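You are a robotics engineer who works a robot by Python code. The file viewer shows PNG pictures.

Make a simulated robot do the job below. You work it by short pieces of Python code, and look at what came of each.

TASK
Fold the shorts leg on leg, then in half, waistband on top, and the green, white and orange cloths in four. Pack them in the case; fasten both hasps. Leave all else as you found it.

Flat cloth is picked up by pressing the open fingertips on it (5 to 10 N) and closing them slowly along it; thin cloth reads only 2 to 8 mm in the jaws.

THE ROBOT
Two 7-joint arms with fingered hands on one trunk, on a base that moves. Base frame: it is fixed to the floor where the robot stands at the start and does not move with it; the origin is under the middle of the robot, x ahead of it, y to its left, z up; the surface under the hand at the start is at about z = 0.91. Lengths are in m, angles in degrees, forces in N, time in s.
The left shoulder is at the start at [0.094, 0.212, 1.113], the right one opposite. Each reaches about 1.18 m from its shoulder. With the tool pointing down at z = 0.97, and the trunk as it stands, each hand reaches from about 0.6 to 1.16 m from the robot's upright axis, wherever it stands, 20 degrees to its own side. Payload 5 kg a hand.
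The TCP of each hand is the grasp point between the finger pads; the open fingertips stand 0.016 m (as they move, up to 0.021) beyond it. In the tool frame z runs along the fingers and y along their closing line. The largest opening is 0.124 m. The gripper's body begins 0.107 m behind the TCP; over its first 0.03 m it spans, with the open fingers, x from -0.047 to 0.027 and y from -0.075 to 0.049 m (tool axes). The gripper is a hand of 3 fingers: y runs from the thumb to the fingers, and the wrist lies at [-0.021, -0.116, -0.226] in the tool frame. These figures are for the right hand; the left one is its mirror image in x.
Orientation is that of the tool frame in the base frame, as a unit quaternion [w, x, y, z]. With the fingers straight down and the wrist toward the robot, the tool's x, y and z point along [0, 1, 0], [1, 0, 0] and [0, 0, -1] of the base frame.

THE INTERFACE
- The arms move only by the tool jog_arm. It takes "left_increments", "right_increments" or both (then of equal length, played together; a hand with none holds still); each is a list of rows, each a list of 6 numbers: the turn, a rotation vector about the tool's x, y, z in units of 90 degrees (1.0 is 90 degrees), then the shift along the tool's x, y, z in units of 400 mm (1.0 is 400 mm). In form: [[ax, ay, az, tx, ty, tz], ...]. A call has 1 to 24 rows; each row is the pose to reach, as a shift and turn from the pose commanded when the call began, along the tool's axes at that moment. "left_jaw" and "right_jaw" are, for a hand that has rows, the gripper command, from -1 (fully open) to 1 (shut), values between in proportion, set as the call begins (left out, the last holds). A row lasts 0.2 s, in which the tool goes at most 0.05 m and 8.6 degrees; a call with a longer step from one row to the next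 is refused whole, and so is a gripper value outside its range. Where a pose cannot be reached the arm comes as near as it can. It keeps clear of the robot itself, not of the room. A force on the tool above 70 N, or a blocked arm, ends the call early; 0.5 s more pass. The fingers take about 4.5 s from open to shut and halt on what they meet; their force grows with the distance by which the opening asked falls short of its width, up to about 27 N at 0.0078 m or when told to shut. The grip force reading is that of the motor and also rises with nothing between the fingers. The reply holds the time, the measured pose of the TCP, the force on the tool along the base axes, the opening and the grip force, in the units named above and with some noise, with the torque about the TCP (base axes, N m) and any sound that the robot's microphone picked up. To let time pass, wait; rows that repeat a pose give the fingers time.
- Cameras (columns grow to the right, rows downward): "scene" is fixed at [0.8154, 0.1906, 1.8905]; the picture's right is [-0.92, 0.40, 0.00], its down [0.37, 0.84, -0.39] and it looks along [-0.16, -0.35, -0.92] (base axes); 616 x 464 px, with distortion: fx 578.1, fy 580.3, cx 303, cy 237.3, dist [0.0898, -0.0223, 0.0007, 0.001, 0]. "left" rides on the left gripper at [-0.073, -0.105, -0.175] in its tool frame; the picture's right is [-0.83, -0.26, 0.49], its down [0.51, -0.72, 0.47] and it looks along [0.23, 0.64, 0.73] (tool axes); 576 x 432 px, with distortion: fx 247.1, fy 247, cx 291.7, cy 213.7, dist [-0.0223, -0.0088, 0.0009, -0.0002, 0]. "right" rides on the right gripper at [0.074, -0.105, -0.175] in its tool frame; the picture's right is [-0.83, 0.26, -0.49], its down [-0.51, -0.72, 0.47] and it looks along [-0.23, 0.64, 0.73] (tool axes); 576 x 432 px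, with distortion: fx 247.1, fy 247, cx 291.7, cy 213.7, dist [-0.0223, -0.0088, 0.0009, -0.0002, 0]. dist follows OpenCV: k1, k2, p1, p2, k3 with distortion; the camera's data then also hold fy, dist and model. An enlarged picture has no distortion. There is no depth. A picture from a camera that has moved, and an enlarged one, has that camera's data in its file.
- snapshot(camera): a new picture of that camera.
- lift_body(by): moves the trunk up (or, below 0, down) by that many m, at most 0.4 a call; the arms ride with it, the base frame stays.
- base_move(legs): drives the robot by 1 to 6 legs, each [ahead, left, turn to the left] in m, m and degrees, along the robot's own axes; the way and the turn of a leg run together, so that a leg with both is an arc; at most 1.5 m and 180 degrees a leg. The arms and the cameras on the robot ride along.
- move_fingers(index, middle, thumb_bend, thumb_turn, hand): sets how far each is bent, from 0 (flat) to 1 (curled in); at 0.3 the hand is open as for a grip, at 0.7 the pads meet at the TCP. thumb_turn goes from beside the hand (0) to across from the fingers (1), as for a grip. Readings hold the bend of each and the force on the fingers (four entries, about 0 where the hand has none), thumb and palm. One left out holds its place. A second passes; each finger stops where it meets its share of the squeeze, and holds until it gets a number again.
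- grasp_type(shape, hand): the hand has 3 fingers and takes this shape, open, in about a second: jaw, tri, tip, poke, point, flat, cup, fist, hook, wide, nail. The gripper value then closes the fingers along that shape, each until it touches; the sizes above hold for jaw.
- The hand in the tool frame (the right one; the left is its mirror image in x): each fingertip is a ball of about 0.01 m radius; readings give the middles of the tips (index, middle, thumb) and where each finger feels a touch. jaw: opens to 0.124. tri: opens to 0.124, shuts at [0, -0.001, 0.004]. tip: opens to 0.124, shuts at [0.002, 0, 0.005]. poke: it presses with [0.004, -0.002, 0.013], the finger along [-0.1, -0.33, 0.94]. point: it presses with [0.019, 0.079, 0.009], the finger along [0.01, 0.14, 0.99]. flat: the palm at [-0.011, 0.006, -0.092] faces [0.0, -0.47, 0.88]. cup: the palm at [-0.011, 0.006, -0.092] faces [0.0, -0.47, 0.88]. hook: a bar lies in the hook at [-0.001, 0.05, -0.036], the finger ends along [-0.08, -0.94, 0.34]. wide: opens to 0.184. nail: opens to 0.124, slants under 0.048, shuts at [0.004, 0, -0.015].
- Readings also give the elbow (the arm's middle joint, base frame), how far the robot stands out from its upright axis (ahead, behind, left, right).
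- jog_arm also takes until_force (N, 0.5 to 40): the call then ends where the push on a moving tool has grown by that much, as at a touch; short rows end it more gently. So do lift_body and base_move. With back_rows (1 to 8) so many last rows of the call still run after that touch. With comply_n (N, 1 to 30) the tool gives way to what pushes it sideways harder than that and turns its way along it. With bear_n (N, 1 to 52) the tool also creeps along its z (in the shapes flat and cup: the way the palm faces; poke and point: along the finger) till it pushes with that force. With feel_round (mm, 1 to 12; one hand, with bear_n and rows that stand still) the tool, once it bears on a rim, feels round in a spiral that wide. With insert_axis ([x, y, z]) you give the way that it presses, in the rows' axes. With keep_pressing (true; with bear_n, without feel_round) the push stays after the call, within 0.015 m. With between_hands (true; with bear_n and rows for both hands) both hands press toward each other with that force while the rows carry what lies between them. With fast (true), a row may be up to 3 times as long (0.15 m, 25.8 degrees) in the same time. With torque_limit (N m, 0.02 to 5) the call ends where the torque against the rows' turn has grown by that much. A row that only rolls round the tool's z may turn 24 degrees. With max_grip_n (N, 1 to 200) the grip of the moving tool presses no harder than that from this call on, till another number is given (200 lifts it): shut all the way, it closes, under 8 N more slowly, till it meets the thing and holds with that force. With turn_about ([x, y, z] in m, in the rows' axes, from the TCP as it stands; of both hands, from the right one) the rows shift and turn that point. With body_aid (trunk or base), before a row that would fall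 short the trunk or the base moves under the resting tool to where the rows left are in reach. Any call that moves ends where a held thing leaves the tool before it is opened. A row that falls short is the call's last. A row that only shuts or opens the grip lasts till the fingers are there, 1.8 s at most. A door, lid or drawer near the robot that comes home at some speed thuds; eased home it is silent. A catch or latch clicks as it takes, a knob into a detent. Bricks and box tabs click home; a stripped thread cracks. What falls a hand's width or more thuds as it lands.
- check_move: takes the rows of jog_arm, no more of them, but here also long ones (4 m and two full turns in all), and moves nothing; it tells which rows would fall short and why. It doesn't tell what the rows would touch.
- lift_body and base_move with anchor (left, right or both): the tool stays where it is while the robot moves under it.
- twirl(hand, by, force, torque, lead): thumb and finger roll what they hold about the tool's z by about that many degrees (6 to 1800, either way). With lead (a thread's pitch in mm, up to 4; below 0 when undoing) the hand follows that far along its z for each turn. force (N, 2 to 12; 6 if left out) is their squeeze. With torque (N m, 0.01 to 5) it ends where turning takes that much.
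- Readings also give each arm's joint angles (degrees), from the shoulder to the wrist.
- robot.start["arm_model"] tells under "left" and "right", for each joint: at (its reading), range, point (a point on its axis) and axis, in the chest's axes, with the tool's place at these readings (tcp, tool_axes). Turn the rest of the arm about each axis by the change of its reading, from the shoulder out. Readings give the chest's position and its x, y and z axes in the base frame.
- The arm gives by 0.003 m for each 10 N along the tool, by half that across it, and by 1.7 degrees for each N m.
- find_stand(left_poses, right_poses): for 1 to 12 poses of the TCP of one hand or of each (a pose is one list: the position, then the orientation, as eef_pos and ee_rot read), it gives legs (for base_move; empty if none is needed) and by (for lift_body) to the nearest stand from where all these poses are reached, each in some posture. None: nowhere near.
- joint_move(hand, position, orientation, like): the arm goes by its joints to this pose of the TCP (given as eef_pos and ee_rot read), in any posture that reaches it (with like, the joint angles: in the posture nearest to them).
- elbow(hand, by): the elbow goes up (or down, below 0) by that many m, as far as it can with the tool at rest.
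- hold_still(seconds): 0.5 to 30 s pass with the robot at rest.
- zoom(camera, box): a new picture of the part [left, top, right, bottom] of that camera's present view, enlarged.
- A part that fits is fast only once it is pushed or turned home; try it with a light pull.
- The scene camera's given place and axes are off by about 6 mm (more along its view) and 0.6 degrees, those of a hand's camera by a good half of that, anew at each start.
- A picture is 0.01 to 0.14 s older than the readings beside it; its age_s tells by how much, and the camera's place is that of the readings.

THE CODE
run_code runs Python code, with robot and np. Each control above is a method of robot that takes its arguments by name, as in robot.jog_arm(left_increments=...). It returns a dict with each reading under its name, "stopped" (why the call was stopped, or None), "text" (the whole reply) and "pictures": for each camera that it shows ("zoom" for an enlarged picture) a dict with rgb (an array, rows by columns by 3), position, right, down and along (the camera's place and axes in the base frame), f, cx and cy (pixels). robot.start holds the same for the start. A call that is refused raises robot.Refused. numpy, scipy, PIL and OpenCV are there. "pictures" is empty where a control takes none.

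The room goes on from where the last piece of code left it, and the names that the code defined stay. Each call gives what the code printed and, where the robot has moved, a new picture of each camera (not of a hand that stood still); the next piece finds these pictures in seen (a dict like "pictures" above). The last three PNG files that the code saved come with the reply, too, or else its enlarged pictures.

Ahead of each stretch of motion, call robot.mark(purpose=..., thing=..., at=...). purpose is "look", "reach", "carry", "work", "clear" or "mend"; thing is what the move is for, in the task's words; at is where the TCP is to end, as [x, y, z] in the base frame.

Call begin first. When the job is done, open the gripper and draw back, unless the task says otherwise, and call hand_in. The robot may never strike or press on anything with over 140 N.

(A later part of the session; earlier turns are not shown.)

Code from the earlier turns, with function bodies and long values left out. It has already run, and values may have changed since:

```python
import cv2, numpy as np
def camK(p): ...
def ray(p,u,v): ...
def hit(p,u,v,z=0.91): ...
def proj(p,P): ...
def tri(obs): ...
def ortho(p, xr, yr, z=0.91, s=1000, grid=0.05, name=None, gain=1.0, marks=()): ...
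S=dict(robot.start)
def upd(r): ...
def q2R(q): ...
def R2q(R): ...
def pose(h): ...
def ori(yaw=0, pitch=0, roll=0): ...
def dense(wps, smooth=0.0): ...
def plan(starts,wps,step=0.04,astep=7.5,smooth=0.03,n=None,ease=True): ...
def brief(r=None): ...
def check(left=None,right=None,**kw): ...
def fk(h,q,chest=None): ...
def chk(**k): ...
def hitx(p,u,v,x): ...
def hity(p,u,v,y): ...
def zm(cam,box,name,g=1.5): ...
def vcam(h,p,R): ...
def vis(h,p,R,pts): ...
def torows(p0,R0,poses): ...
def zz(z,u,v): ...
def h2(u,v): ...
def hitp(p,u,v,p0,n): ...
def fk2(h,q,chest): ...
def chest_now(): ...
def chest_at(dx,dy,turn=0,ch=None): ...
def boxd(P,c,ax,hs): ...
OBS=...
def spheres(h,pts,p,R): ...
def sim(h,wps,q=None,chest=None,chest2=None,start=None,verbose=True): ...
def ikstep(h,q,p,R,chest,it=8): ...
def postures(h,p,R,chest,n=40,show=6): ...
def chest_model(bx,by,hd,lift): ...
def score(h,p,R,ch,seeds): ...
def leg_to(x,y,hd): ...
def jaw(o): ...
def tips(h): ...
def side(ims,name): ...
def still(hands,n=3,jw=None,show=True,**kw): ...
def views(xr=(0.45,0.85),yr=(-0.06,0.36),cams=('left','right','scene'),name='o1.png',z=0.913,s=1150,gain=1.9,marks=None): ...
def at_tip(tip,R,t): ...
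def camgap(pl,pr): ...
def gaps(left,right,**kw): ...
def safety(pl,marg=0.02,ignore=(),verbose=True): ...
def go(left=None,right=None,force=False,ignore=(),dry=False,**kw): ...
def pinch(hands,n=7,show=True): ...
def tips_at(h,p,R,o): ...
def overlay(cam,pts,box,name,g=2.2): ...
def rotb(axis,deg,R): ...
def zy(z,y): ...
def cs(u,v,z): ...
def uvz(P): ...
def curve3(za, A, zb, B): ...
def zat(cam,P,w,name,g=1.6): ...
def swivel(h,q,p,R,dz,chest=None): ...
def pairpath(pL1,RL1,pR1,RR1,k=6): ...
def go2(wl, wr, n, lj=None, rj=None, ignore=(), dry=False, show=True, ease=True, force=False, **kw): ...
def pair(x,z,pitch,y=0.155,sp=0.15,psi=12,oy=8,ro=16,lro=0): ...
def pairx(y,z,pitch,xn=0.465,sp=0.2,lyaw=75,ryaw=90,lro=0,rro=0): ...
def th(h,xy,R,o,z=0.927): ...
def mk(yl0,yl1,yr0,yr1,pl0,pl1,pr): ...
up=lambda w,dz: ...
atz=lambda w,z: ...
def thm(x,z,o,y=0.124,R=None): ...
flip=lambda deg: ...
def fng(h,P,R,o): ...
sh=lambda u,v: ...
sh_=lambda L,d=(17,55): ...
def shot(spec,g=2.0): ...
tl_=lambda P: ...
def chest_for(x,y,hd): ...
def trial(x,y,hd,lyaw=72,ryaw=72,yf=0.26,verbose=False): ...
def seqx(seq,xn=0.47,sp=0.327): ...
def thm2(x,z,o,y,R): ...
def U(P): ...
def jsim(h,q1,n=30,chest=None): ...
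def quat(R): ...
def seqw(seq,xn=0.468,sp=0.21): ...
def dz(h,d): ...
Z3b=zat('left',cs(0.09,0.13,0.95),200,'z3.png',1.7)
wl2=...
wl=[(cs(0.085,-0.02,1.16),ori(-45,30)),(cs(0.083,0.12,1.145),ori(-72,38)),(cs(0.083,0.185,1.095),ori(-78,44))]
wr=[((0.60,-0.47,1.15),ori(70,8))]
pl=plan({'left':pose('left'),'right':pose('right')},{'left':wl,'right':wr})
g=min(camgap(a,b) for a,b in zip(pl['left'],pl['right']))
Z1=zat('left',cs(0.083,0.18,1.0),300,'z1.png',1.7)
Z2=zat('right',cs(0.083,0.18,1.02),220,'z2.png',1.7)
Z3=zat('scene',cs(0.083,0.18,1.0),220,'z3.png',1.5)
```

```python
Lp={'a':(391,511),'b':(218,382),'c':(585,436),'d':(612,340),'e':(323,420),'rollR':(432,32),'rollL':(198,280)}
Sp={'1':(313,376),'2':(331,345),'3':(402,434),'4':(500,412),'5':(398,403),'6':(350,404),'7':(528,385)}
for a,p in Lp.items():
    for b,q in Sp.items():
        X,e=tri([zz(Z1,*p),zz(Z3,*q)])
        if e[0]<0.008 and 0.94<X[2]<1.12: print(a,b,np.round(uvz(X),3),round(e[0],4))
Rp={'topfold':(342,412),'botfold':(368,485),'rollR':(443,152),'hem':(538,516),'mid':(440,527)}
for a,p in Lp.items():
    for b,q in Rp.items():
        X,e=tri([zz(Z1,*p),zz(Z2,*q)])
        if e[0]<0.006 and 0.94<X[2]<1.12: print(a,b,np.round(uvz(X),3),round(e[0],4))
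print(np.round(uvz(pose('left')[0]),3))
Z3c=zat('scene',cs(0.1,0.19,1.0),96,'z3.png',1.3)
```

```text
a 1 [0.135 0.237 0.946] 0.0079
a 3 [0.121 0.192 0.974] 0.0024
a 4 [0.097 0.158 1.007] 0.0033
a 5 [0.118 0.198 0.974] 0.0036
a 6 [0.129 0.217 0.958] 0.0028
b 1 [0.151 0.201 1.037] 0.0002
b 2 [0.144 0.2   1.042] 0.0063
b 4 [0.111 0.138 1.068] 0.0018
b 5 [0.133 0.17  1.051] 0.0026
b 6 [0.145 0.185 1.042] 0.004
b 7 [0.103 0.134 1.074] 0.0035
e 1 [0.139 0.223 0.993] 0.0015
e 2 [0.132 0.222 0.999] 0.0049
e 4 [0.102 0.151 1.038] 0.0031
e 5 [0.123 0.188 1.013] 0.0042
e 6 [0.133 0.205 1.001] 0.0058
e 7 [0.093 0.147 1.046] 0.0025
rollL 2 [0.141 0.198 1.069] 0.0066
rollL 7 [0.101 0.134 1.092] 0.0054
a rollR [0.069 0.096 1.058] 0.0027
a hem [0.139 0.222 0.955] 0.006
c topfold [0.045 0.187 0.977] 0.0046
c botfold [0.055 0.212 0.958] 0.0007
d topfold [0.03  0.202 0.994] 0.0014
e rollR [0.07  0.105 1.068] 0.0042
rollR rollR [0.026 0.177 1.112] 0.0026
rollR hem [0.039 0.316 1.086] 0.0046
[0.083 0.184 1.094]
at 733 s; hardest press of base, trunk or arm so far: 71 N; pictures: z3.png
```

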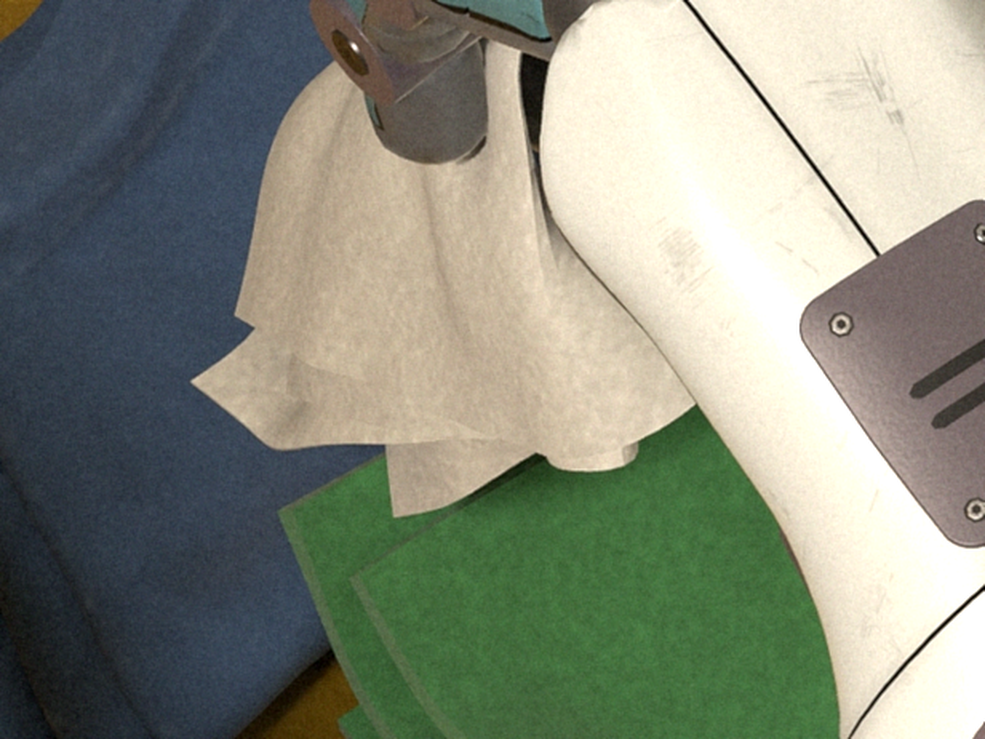

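```python
wl=[(cs(0.083,0.195,1.072),ori(-78,44)),(cs(0.083,0.172,1.05),ori(-78,44)),(cs(0.083,0.14,1.025),ori(-78,41)),(cs(0.083,0.118,1.008),ori(-78,36))]
robot.mark(purpose='carry',thing='white cloth',at=np.round(wl[-1][0],3).tolist())
go(left=wl,n=10,smooth=0.012,ignore=('case',))
Z1=zat('left',cs(0.083,0.15,0.97),300,'z1.png',1.7)
Z2=zat('right',cs(0.083,0.15,0.98),150,'z2.png',1.7)
Z3=zat('scene',cs(0.083,0.15,0.98),150,'z3.png',1.4)
```

```text
sim left q [ 124.   13. -120.   89.   16.   40.   68.] elbow [0.25 0.26 1.32] err 0.000 
t 735.0 stopped: None
  left [ 0.6209 -0.172   1.008 ] y [ 0.17 -0.79  0.59] z [ 0.12 -0.58 -0.81] F [-0.3, 0.1, -0.3] open 0.0036 grip 27.0 ff [0.1, 0.0, 0.0, 0.1, 0.1, 0.0] j [125.2, 12.4, -122.0, 88.5, 20.4, 40.1, 64.7]
  right [ 0.6008 -0.4699  1.1507] y [0.34 0.93 0.13] z [ 0.04  0.13 -0.99] F [0.4, 0.2, -1.1] open 0.09 grip 0.1 ff [0.0, 0.0, 0.1, 0.0, 0.1, 0.1] j [137.6, 116.4, -90.9, 126.9, 112.0, -70.5, -24.2]
  | left joints allow a turn about the tool's z of: [360.0, -240.0]
  | hardest press of base, trunk or arm so far: 71 N
  | stops so far: 2
at 735 s; hardest press of base, trunk or arm so far: 71 N; pictures: scene, left, z1.png, z2.png, z3.png
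```

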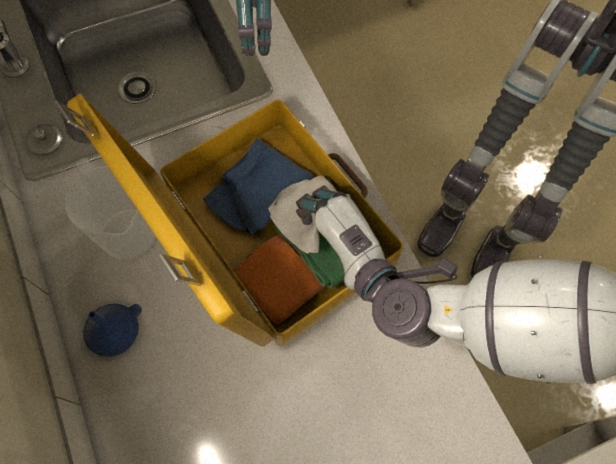

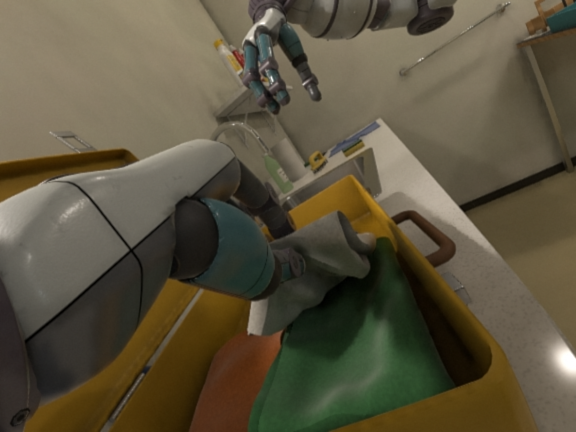

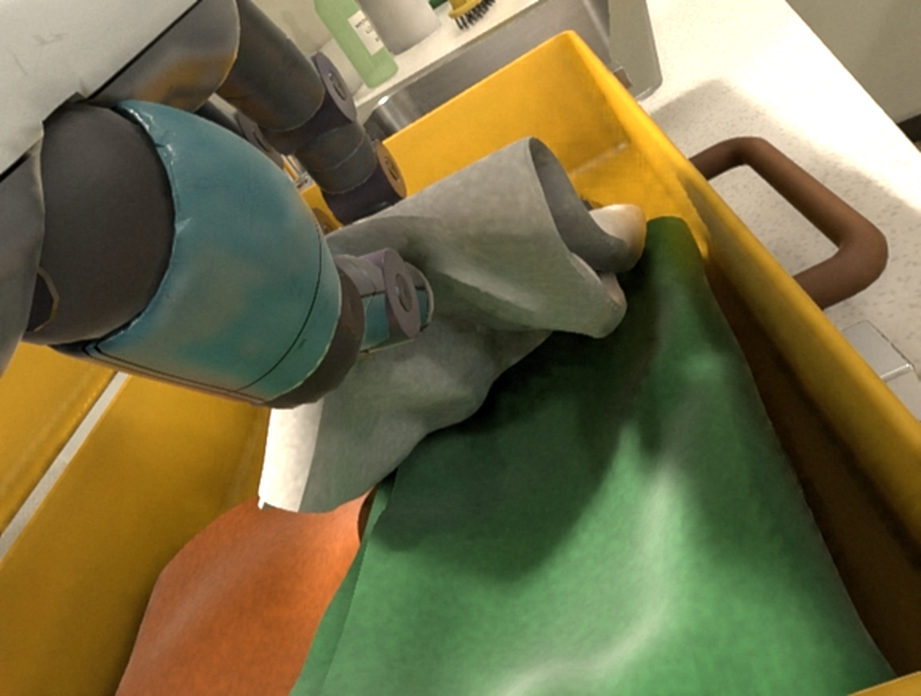

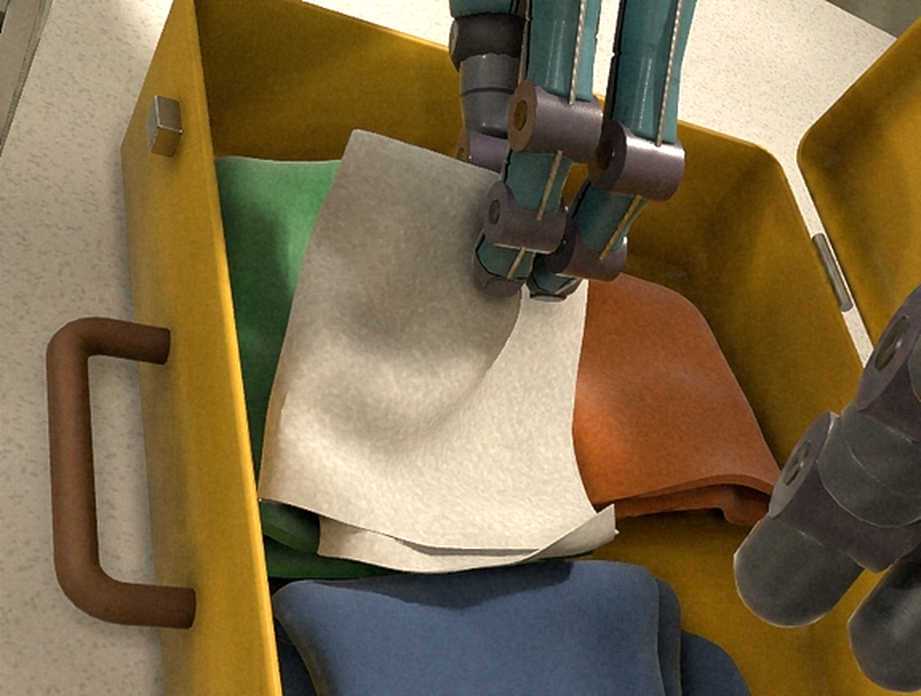

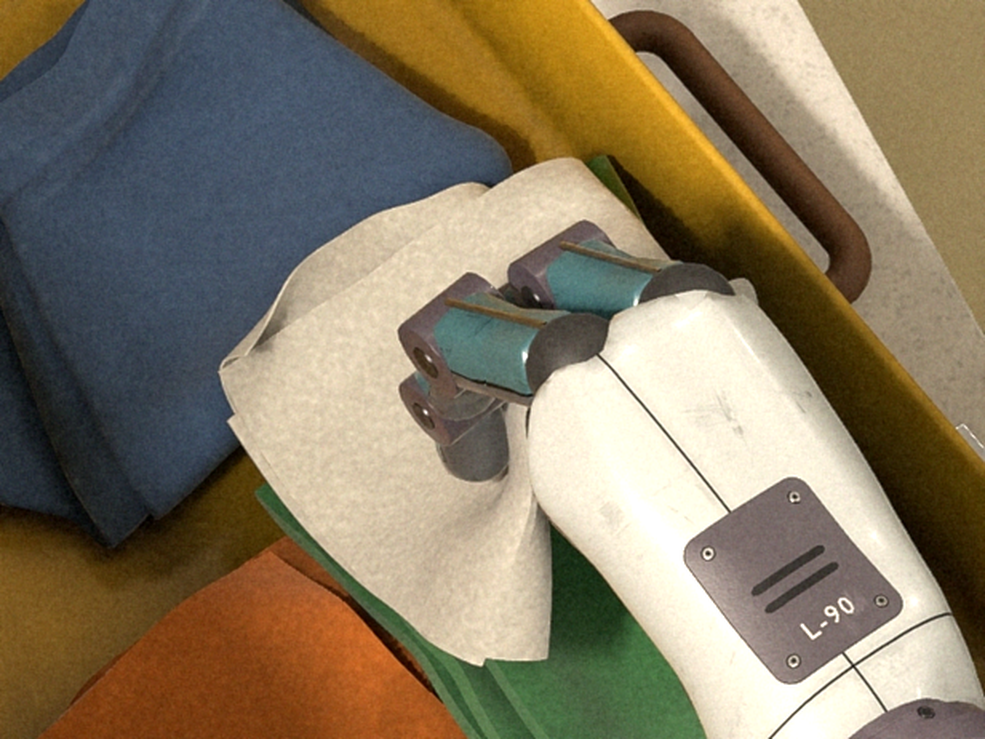

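```python
wl=[(cs(0.082,0.102,0.992),ori(-78,32)),(cs(0.080,0.090,0.976),ori(-78,26))]
robot.mark(purpose='carry',thing='white cloth',at=np.round(wl[-1][0],3).tolist())
go(left=wl,n=6,smooth=0.01,ignore=('case',),until_force=4)
Z1=zat('left',cs(0.083,0.1,0.96),300,'z1.png',1.7)
Z2=zat('right',cs(0.083,0.13,0.97),150,'z2.png',1.7)
Z3=zat('scene',cs(0.083,0.13,0.97),150,'z3.png',1.4)
```

```text
sim left q [ 128.   12. -126.   89.   12.   37.   72.] elbow [0.26 0.25 1.35] err 0.000 
t 737.7 stopped: None
  left [ 0.6106 -0.1452  0.9755] y [ 0.18 -0.88  0.43] z [ 0.09 -0.42 -0.9 ] F [-0.3, 0.1, -0.2] open 0.0036 grip 26.4 ff [0.0, 0.1, 0.1, 0.0, 0.0, 0.1] j [126.6, 12.5, -123.3, 89.3, 6.9, 37.2, 75.6]
  right [ 0.6009 -0.4697  1.1505] y [0.34 0.93 0.13] z [ 0.04  0.13 -0.99] F [0.3, 0.6, -1.1] open 0.09 grip 0.0 ff [0.0, 0.0, 0.1, 0.0, 0.1, 0.0] j [137.6, 116.4, -91.0, 126.9, 112.0, -70.4, -24.2]
  | left joints allow a turn about the tool's z of: [360.0, -240.0]
  | hardest press of base, trunk or arm so far: 71 N
  | stops so far: 2
at 738 s; hardest press of base, trunk or arm so far: 71 N; pictures: scene, left, z1.png, z2.png, z3.png
```

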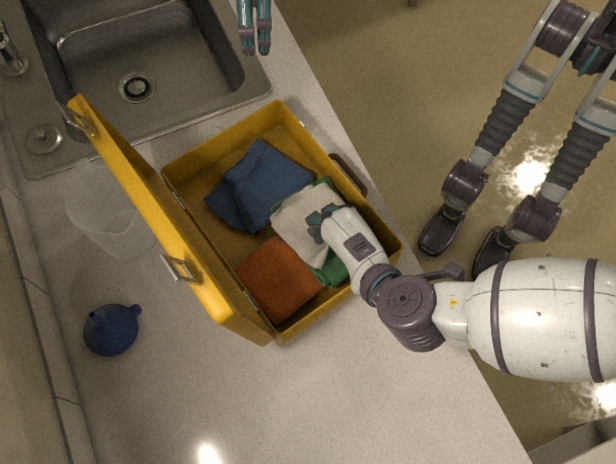

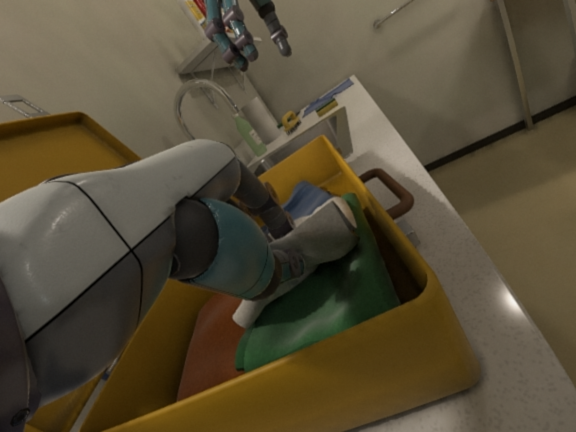

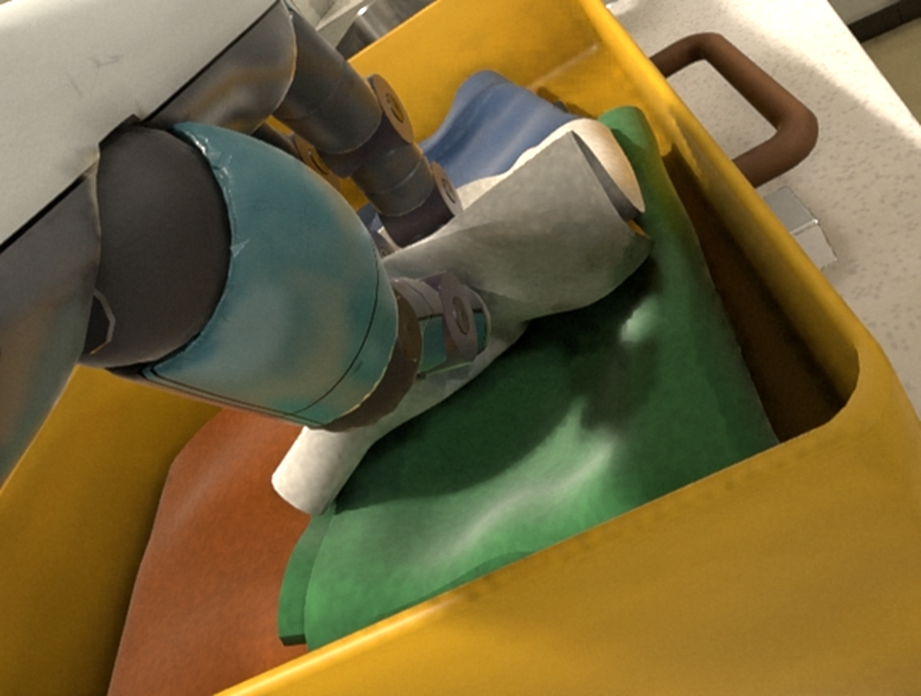

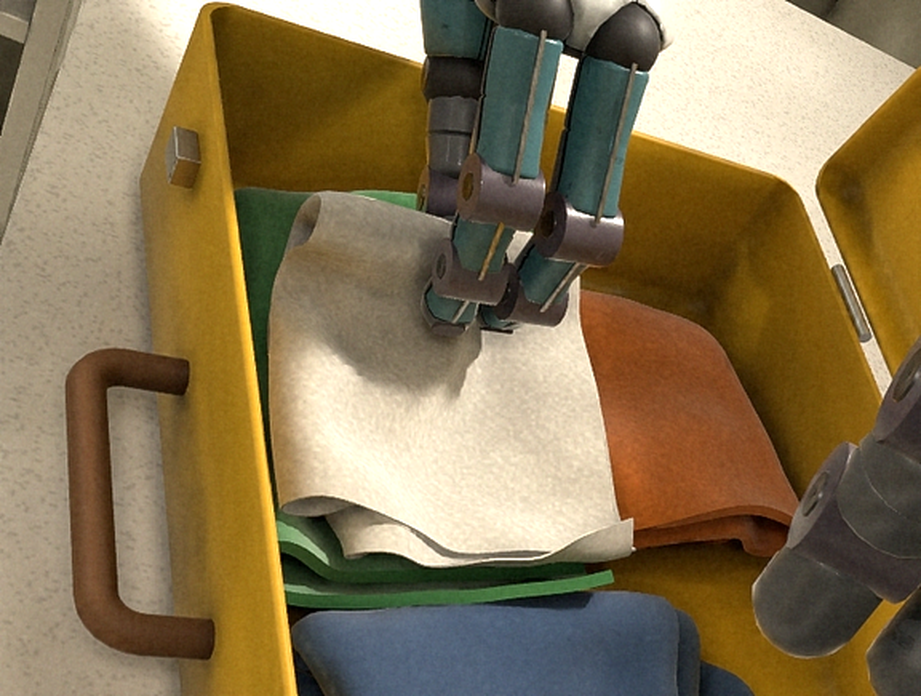

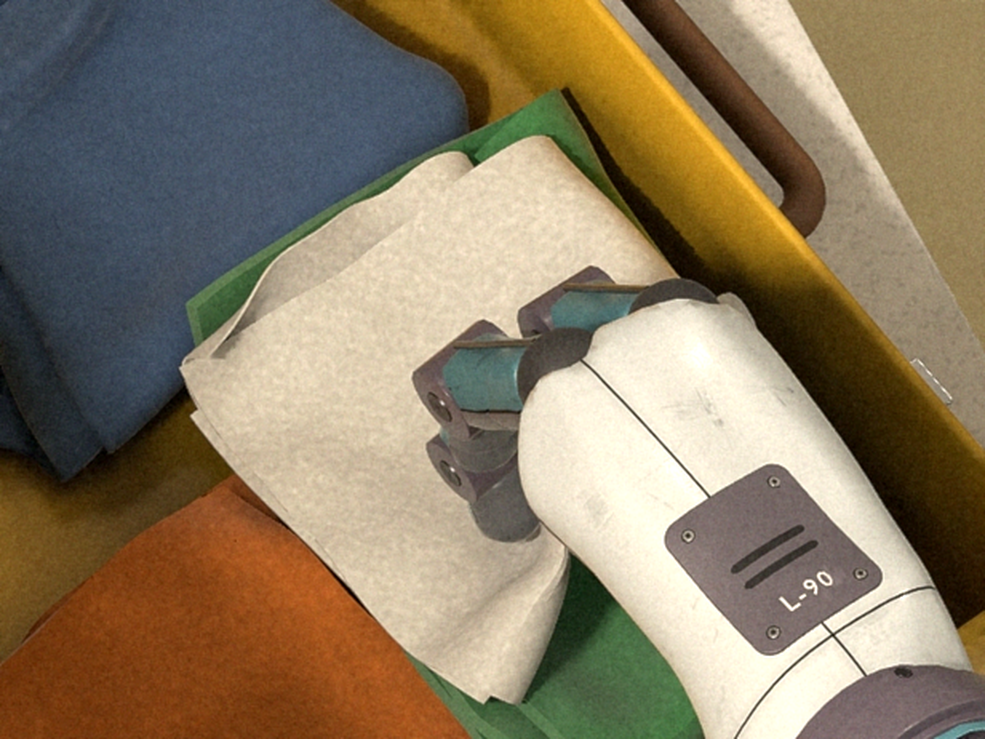

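```python
wl=[(cs(0.080,0.082,0.982),ori(-78,20))]
robot.mark(purpose='clear',thing='white cloth',at=np.round(wl[-1][0],3).tolist())
go(left=wl,lj=jaw(0.045),n=9,ease=False,ignore=('case',))
print([np.round(uvz(t),3) for t in tips('left')])
Z1=zat('left',cs(0.083,0.1,0.96),300,'z1.png',1.7)
Z2=zat('right',cs(0.083,0.13,0.97),150,'z2.png',1.7)
Z3=zat('scene',cs(0.083,0.13,0.97),150,'z3.png',1.4)
```

```text
sim left q [ 129.   12. -123.   90.   -1.   36.   85.] elbow [0.26 0.25 1.36] err 0.000 
t 740.2 stopped: None
  left [ 0.6107 -0.1374  0.983 ] y [ 0.2  -0.92  0.34] z [ 0.07 -0.34 -0.94] F [-0.3, 0.3, -0.3] open 0.0441 grip 0.1 ff [0.0, 0.0, 0.0, 0.0, 0.1, 0.0] j [129.5, 12.1, -123.0, 90.2, -0.9, 36.1, 84.4]
  right [ 0.601  -0.4703  1.151 ] y [0.34 0.93 0.14] z [ 0.04  0.13 -0.99] F [0.4, 0.4, -0.9] open 0.09 grip 0.1 ff [0.1, 0.0, 0.0, 0.0, 0.0, 0.0] j [137.8, 116.4, -90.5, 126.9, 112.2, -70.7, -24.1]
  | left joints allow a turn about the tool's z of: [360.0, -240.0]
  | hardest press of base, trunk or arm so far: 71 N
  | stops so far: 2
[array([0.073, 0.114, 0.989]), array([0.097, 0.114, 0.989]), array([0.081, 0.051, 0.967])]
at 740 s; hardest press of base, trunk or arm so far: 71 N; pictures: scene, left, z1.png, z2.png, z3.png
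```

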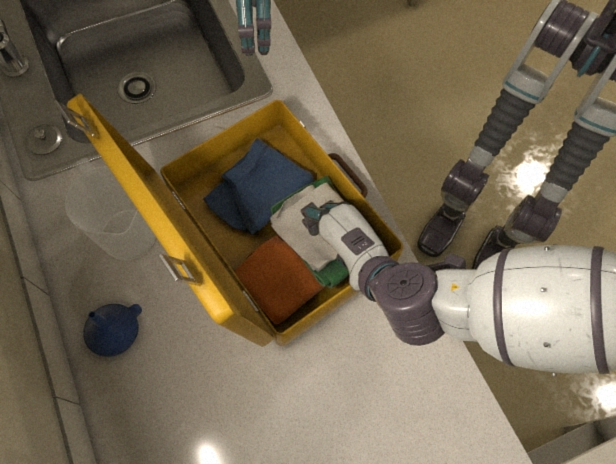

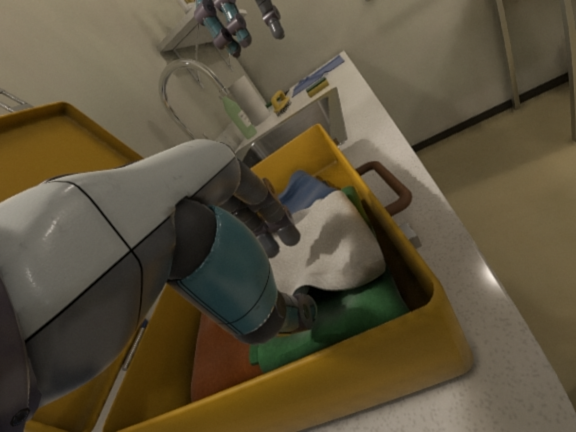

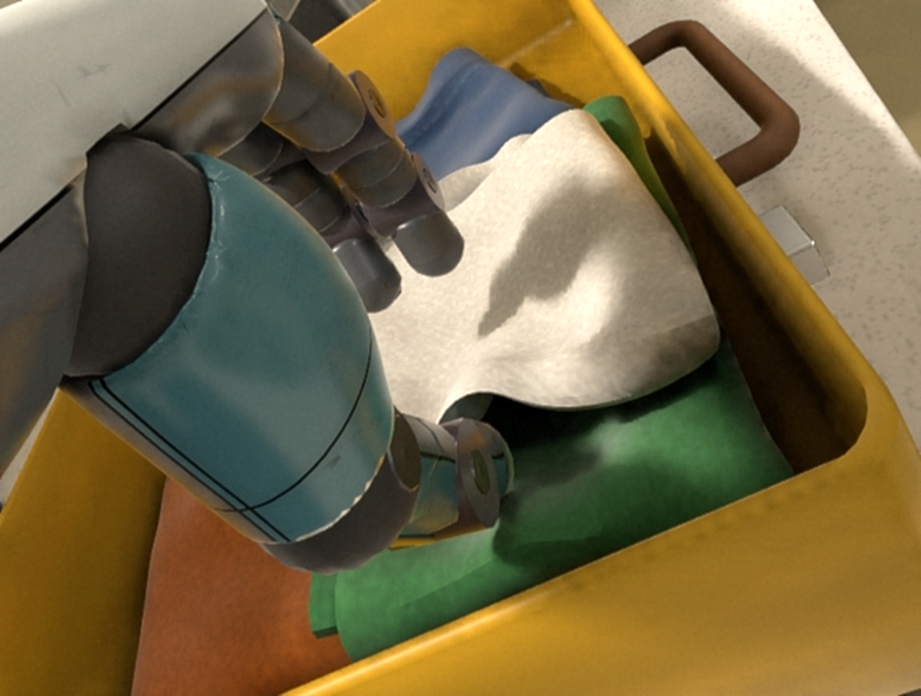

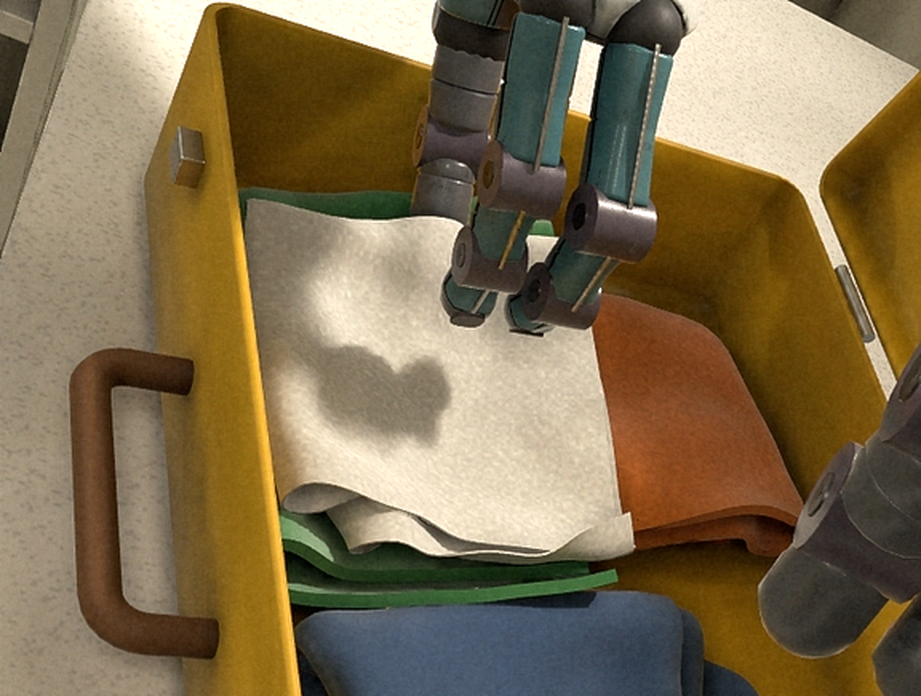

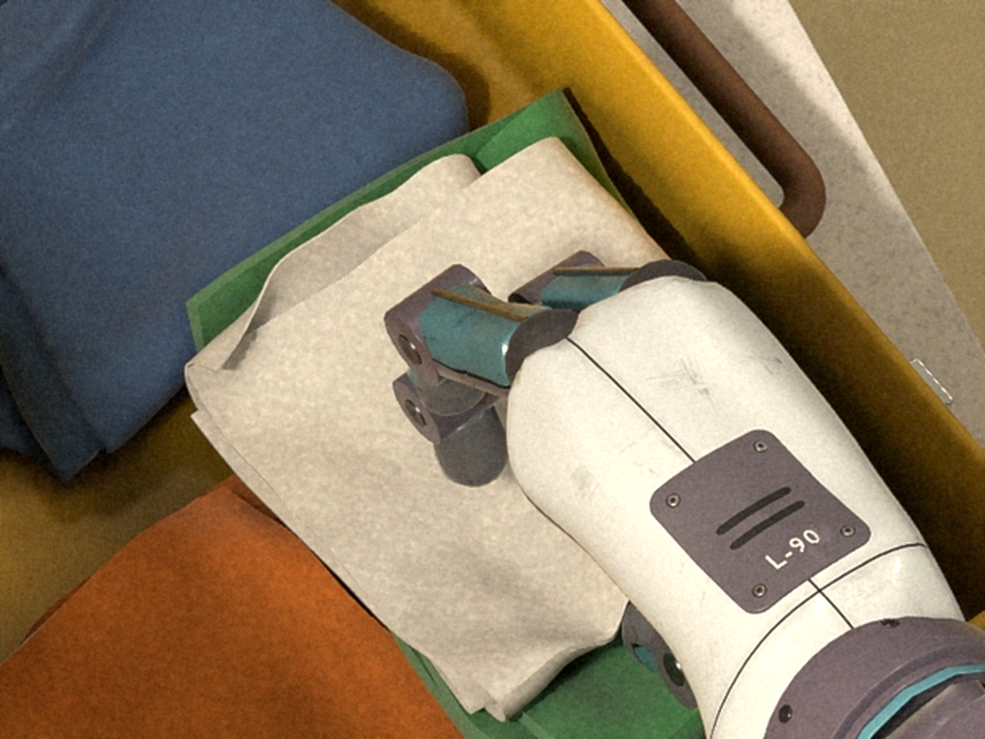

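```python
print(OBS)
H1=zat('scene',cs(0.32,0.07,1.26),110,'z1.png',1.2)
H2=zat('right',cs(0.32,0.07,1.26),110,'z2.png',1.8)
H3=zat('left',cs(0.32,0.30,1.26),110,'z3.png',1.8)
```

```text
{'shelf': (array([0.02, 0.67, 1.2 ]), array([[1., 0., 0.],
       [0., 1., 0.],
       [0., 0., 1.]]), array([0.495, 0.14 , 0.05 ])), 'lowunit': (array([0.165, 0.56 , 0.43 ]), array([[1., 0., 0.],
       [0., 1., 0.],
       [0., 0., 1.]]), array([0.305, 0.24 , 0.43 ])), 'counter': (array([ 0.79 , -0.7  ,  0.455]), array([[1., 0., 0.],
       [0., 1., 0.],
       [0., 0., 1.]]), array([0.31 , 1.04 , 0.455])), 'lwall': (array([0.  , 1.29, 1.  ]), array([[1., 0., 0.],
       [0., 1., 0.],
       [0., 0., 1.]]), array([3.   , 0.495, 2.   ])), 'case': (array([ 0.6787, -0.227 ,  0.949 ]), array([[ 0.9782, -0.2079,  0.    ],
       [ 0.2079,  0.9782,  0.    ],
       [ 0.    ,  0.    ,  1.    ]]), array([0.13 , 0.186, 0.039])), 'lid': (array([ 0.8465, -0.191 ,  1.1131]), array([[ 0.9618, -0.2079,  0.1783],
       [ 0.2044,  0.9782,  0.0379],
       [-0.1822,  0.    ,  0.9833]]), array([0.016, 0.186, 0.132])), 'board': (array([0.7  , 0.675, 1.174]), array([[1., 0., 0.],
       [0., 1., 0.],
       [0., 0., 1.]]), array([0.2  , 0.13 , 0.009]))}
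at 740 s; hardest press of base, trunk or arm so far: 71 N; pictures: z1.png, z2.png, z3.png
```

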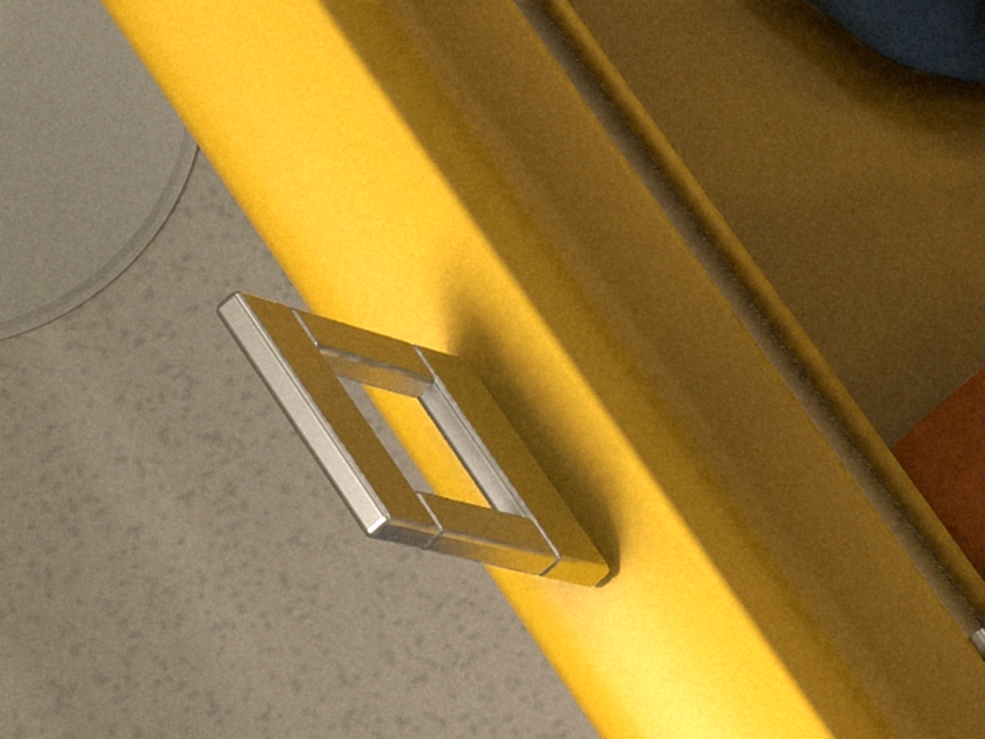

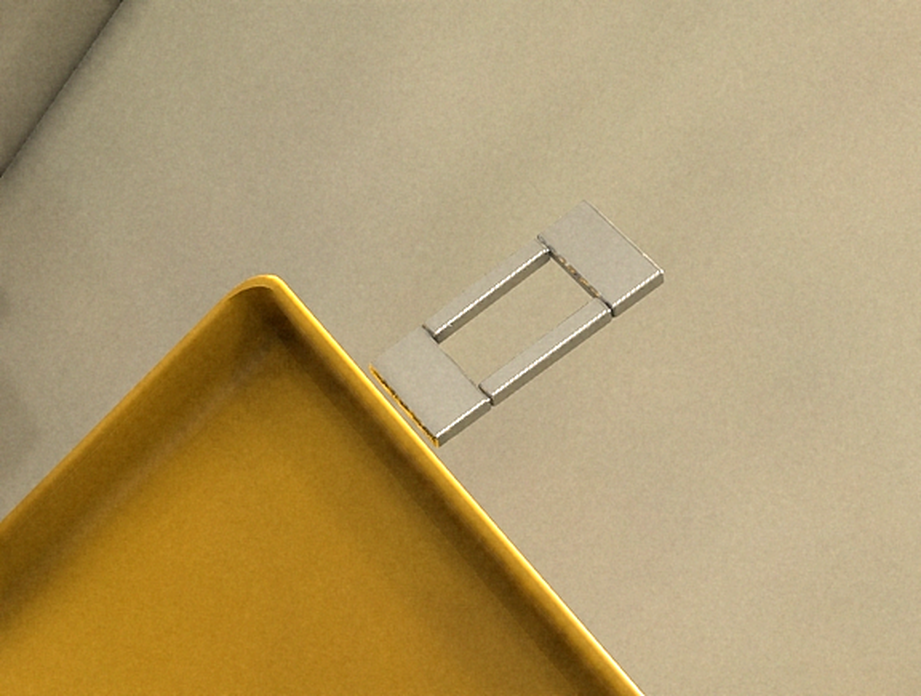

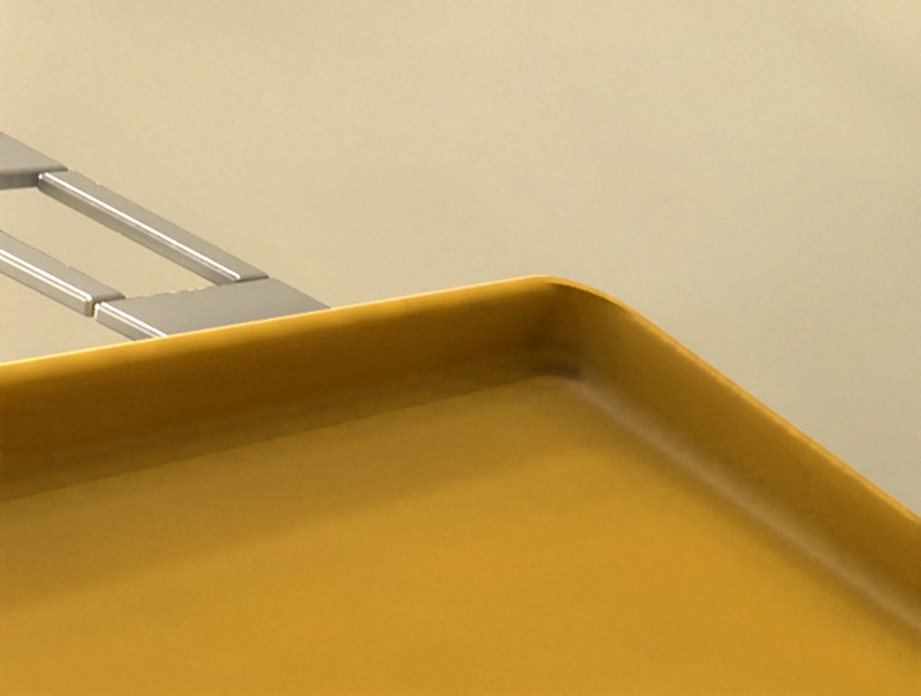

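```python
H4=zat('scene',cs(0.32,0.31,1.25),110,'z1.png',1.2)
H5=zat('right',cs(0.32,0.30,1.26),130,'z2.png',1.8)
H6=zat('right',cs(0.0,0.30,0.97),110,'z3.png',1.9)
```

```text
at 740 s; hardest press of base, trunk or arm so far: 71 N; pictures: z1.png, z2.png, z3.png
```

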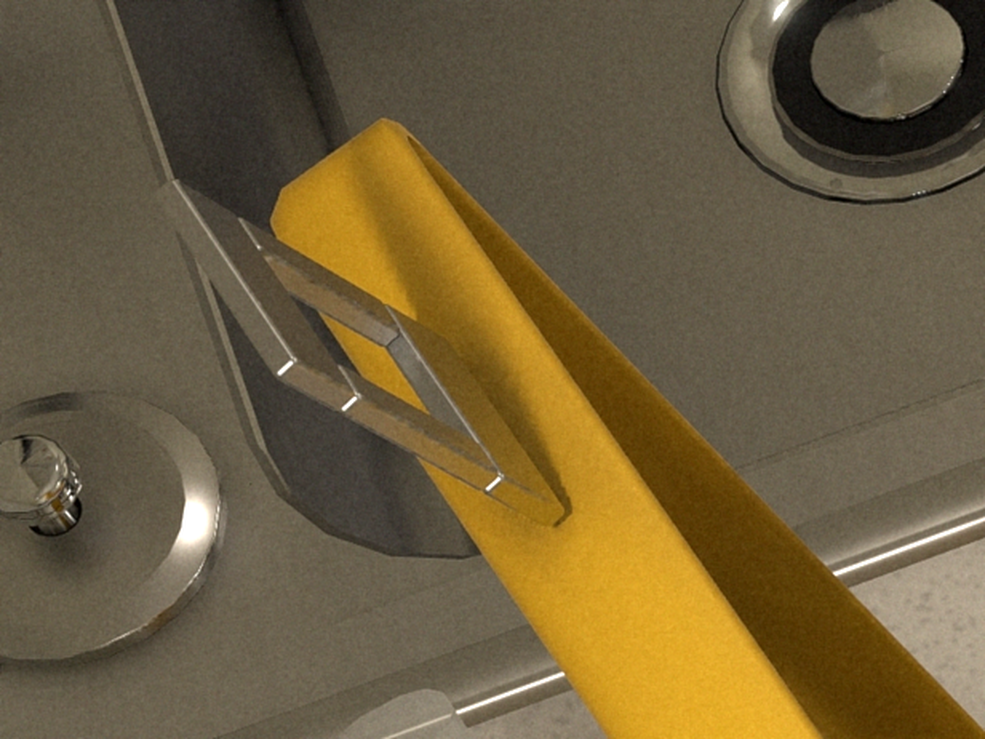

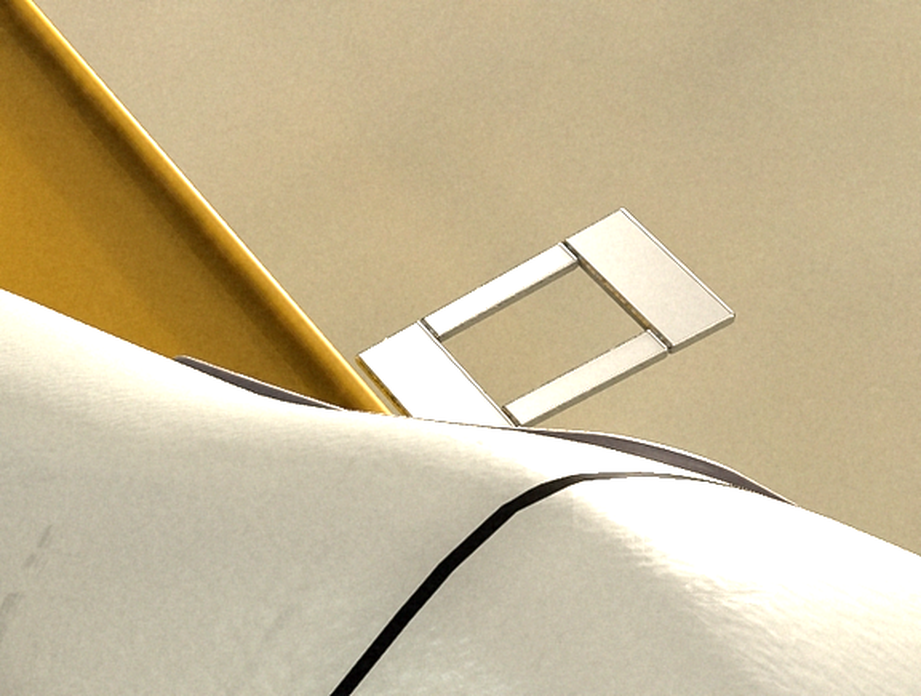

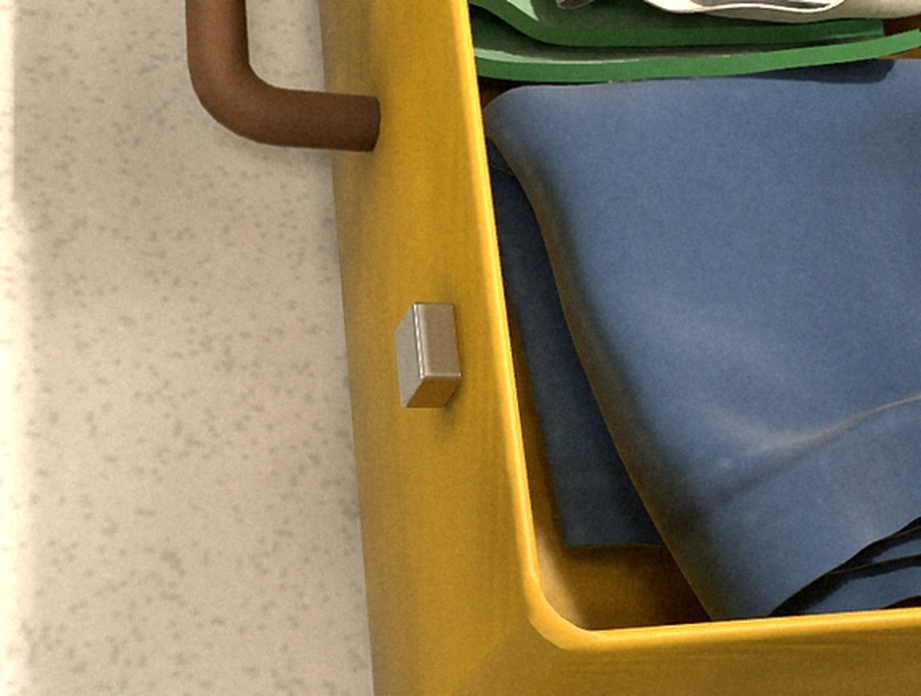

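```python
def T(n,ob):
    X,e=tri(ob);print(n,np.round(uvz(X),4),np.round(e,4));return X
T('h1 tip v-',[zz(H1,388,517),zz(H2,586,201)])
T('h1 tip v+',[zz(H1,240,292),zz(H2,663,271)])
T('h1 root v-',[zz(H1,611,570),zz(H2,371,366)])
T('h1 root v+',[zz(H1,462,358),zz(H2,438,437)])
T('h1 loop in v-',[zz(H1,558,556),zz(H2,424,326)])
T('h1 loop out v-',[zz(H1,442,531),zz(H2,538,238)])
T('h2 tip v-',[zz(H4,296,361),zz(H5,623,208)])
T('h2 tip v+',[zz(H4,178,180),zz(H5,735,315)])
T('h2 root v-',[zz(H4,566,514),zz(H5,359,358)])
T('h2 loop in v-',[zz(H4,502,476),zz(H5,420,320)])
T('lid corner R',[zz(H4,392,121),zz(H3,570,280)])
G1=zat('scene',cs(0.29,0.03,1.1),200,'z1.png',1.4)
G2=zat('right',cs(0.26,0.18,0.99),170,'z2.png',1.9)
G3=zat('scene',cs(0.0,0.18,0.97),200,'z3.png',1.4)
```

```text
h1 tip v- [0.342 0.046 1.301] [0.0014 0.0014]
h1 tip v+ [0.342 0.08  1.301] [0.0012 0.0012]
h1 root v- [0.322 0.045 1.246] [0.0018 0.0018]
h1 root v+ [0.322 0.08  1.247] [0.001 0.001]
h1 loop in v- [0.327 0.045 1.26 ] [0.0017 0.0017]
h1 loop out v- [0.338 0.045 1.289] [0.0017 0.0017]
h2 tip v- [0.342 0.286 1.302] [0.0003 0.0003]
h2 tip v+ [0.342 0.321 1.302] [0.0004 0.0004]
h2 root v- [0.322 0.286 1.247] [0.0001 0.0001]
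h2 loop in v- [0.327 0.286 1.261] [0.0004 0.0004]
lid corner R [0.306 0.359 1.255] [0.0062 0.0062]
at 740 s; hardest press of base, trunk or arm so far: 71 N; pictures: z1.png, z2.png, z3.png
```

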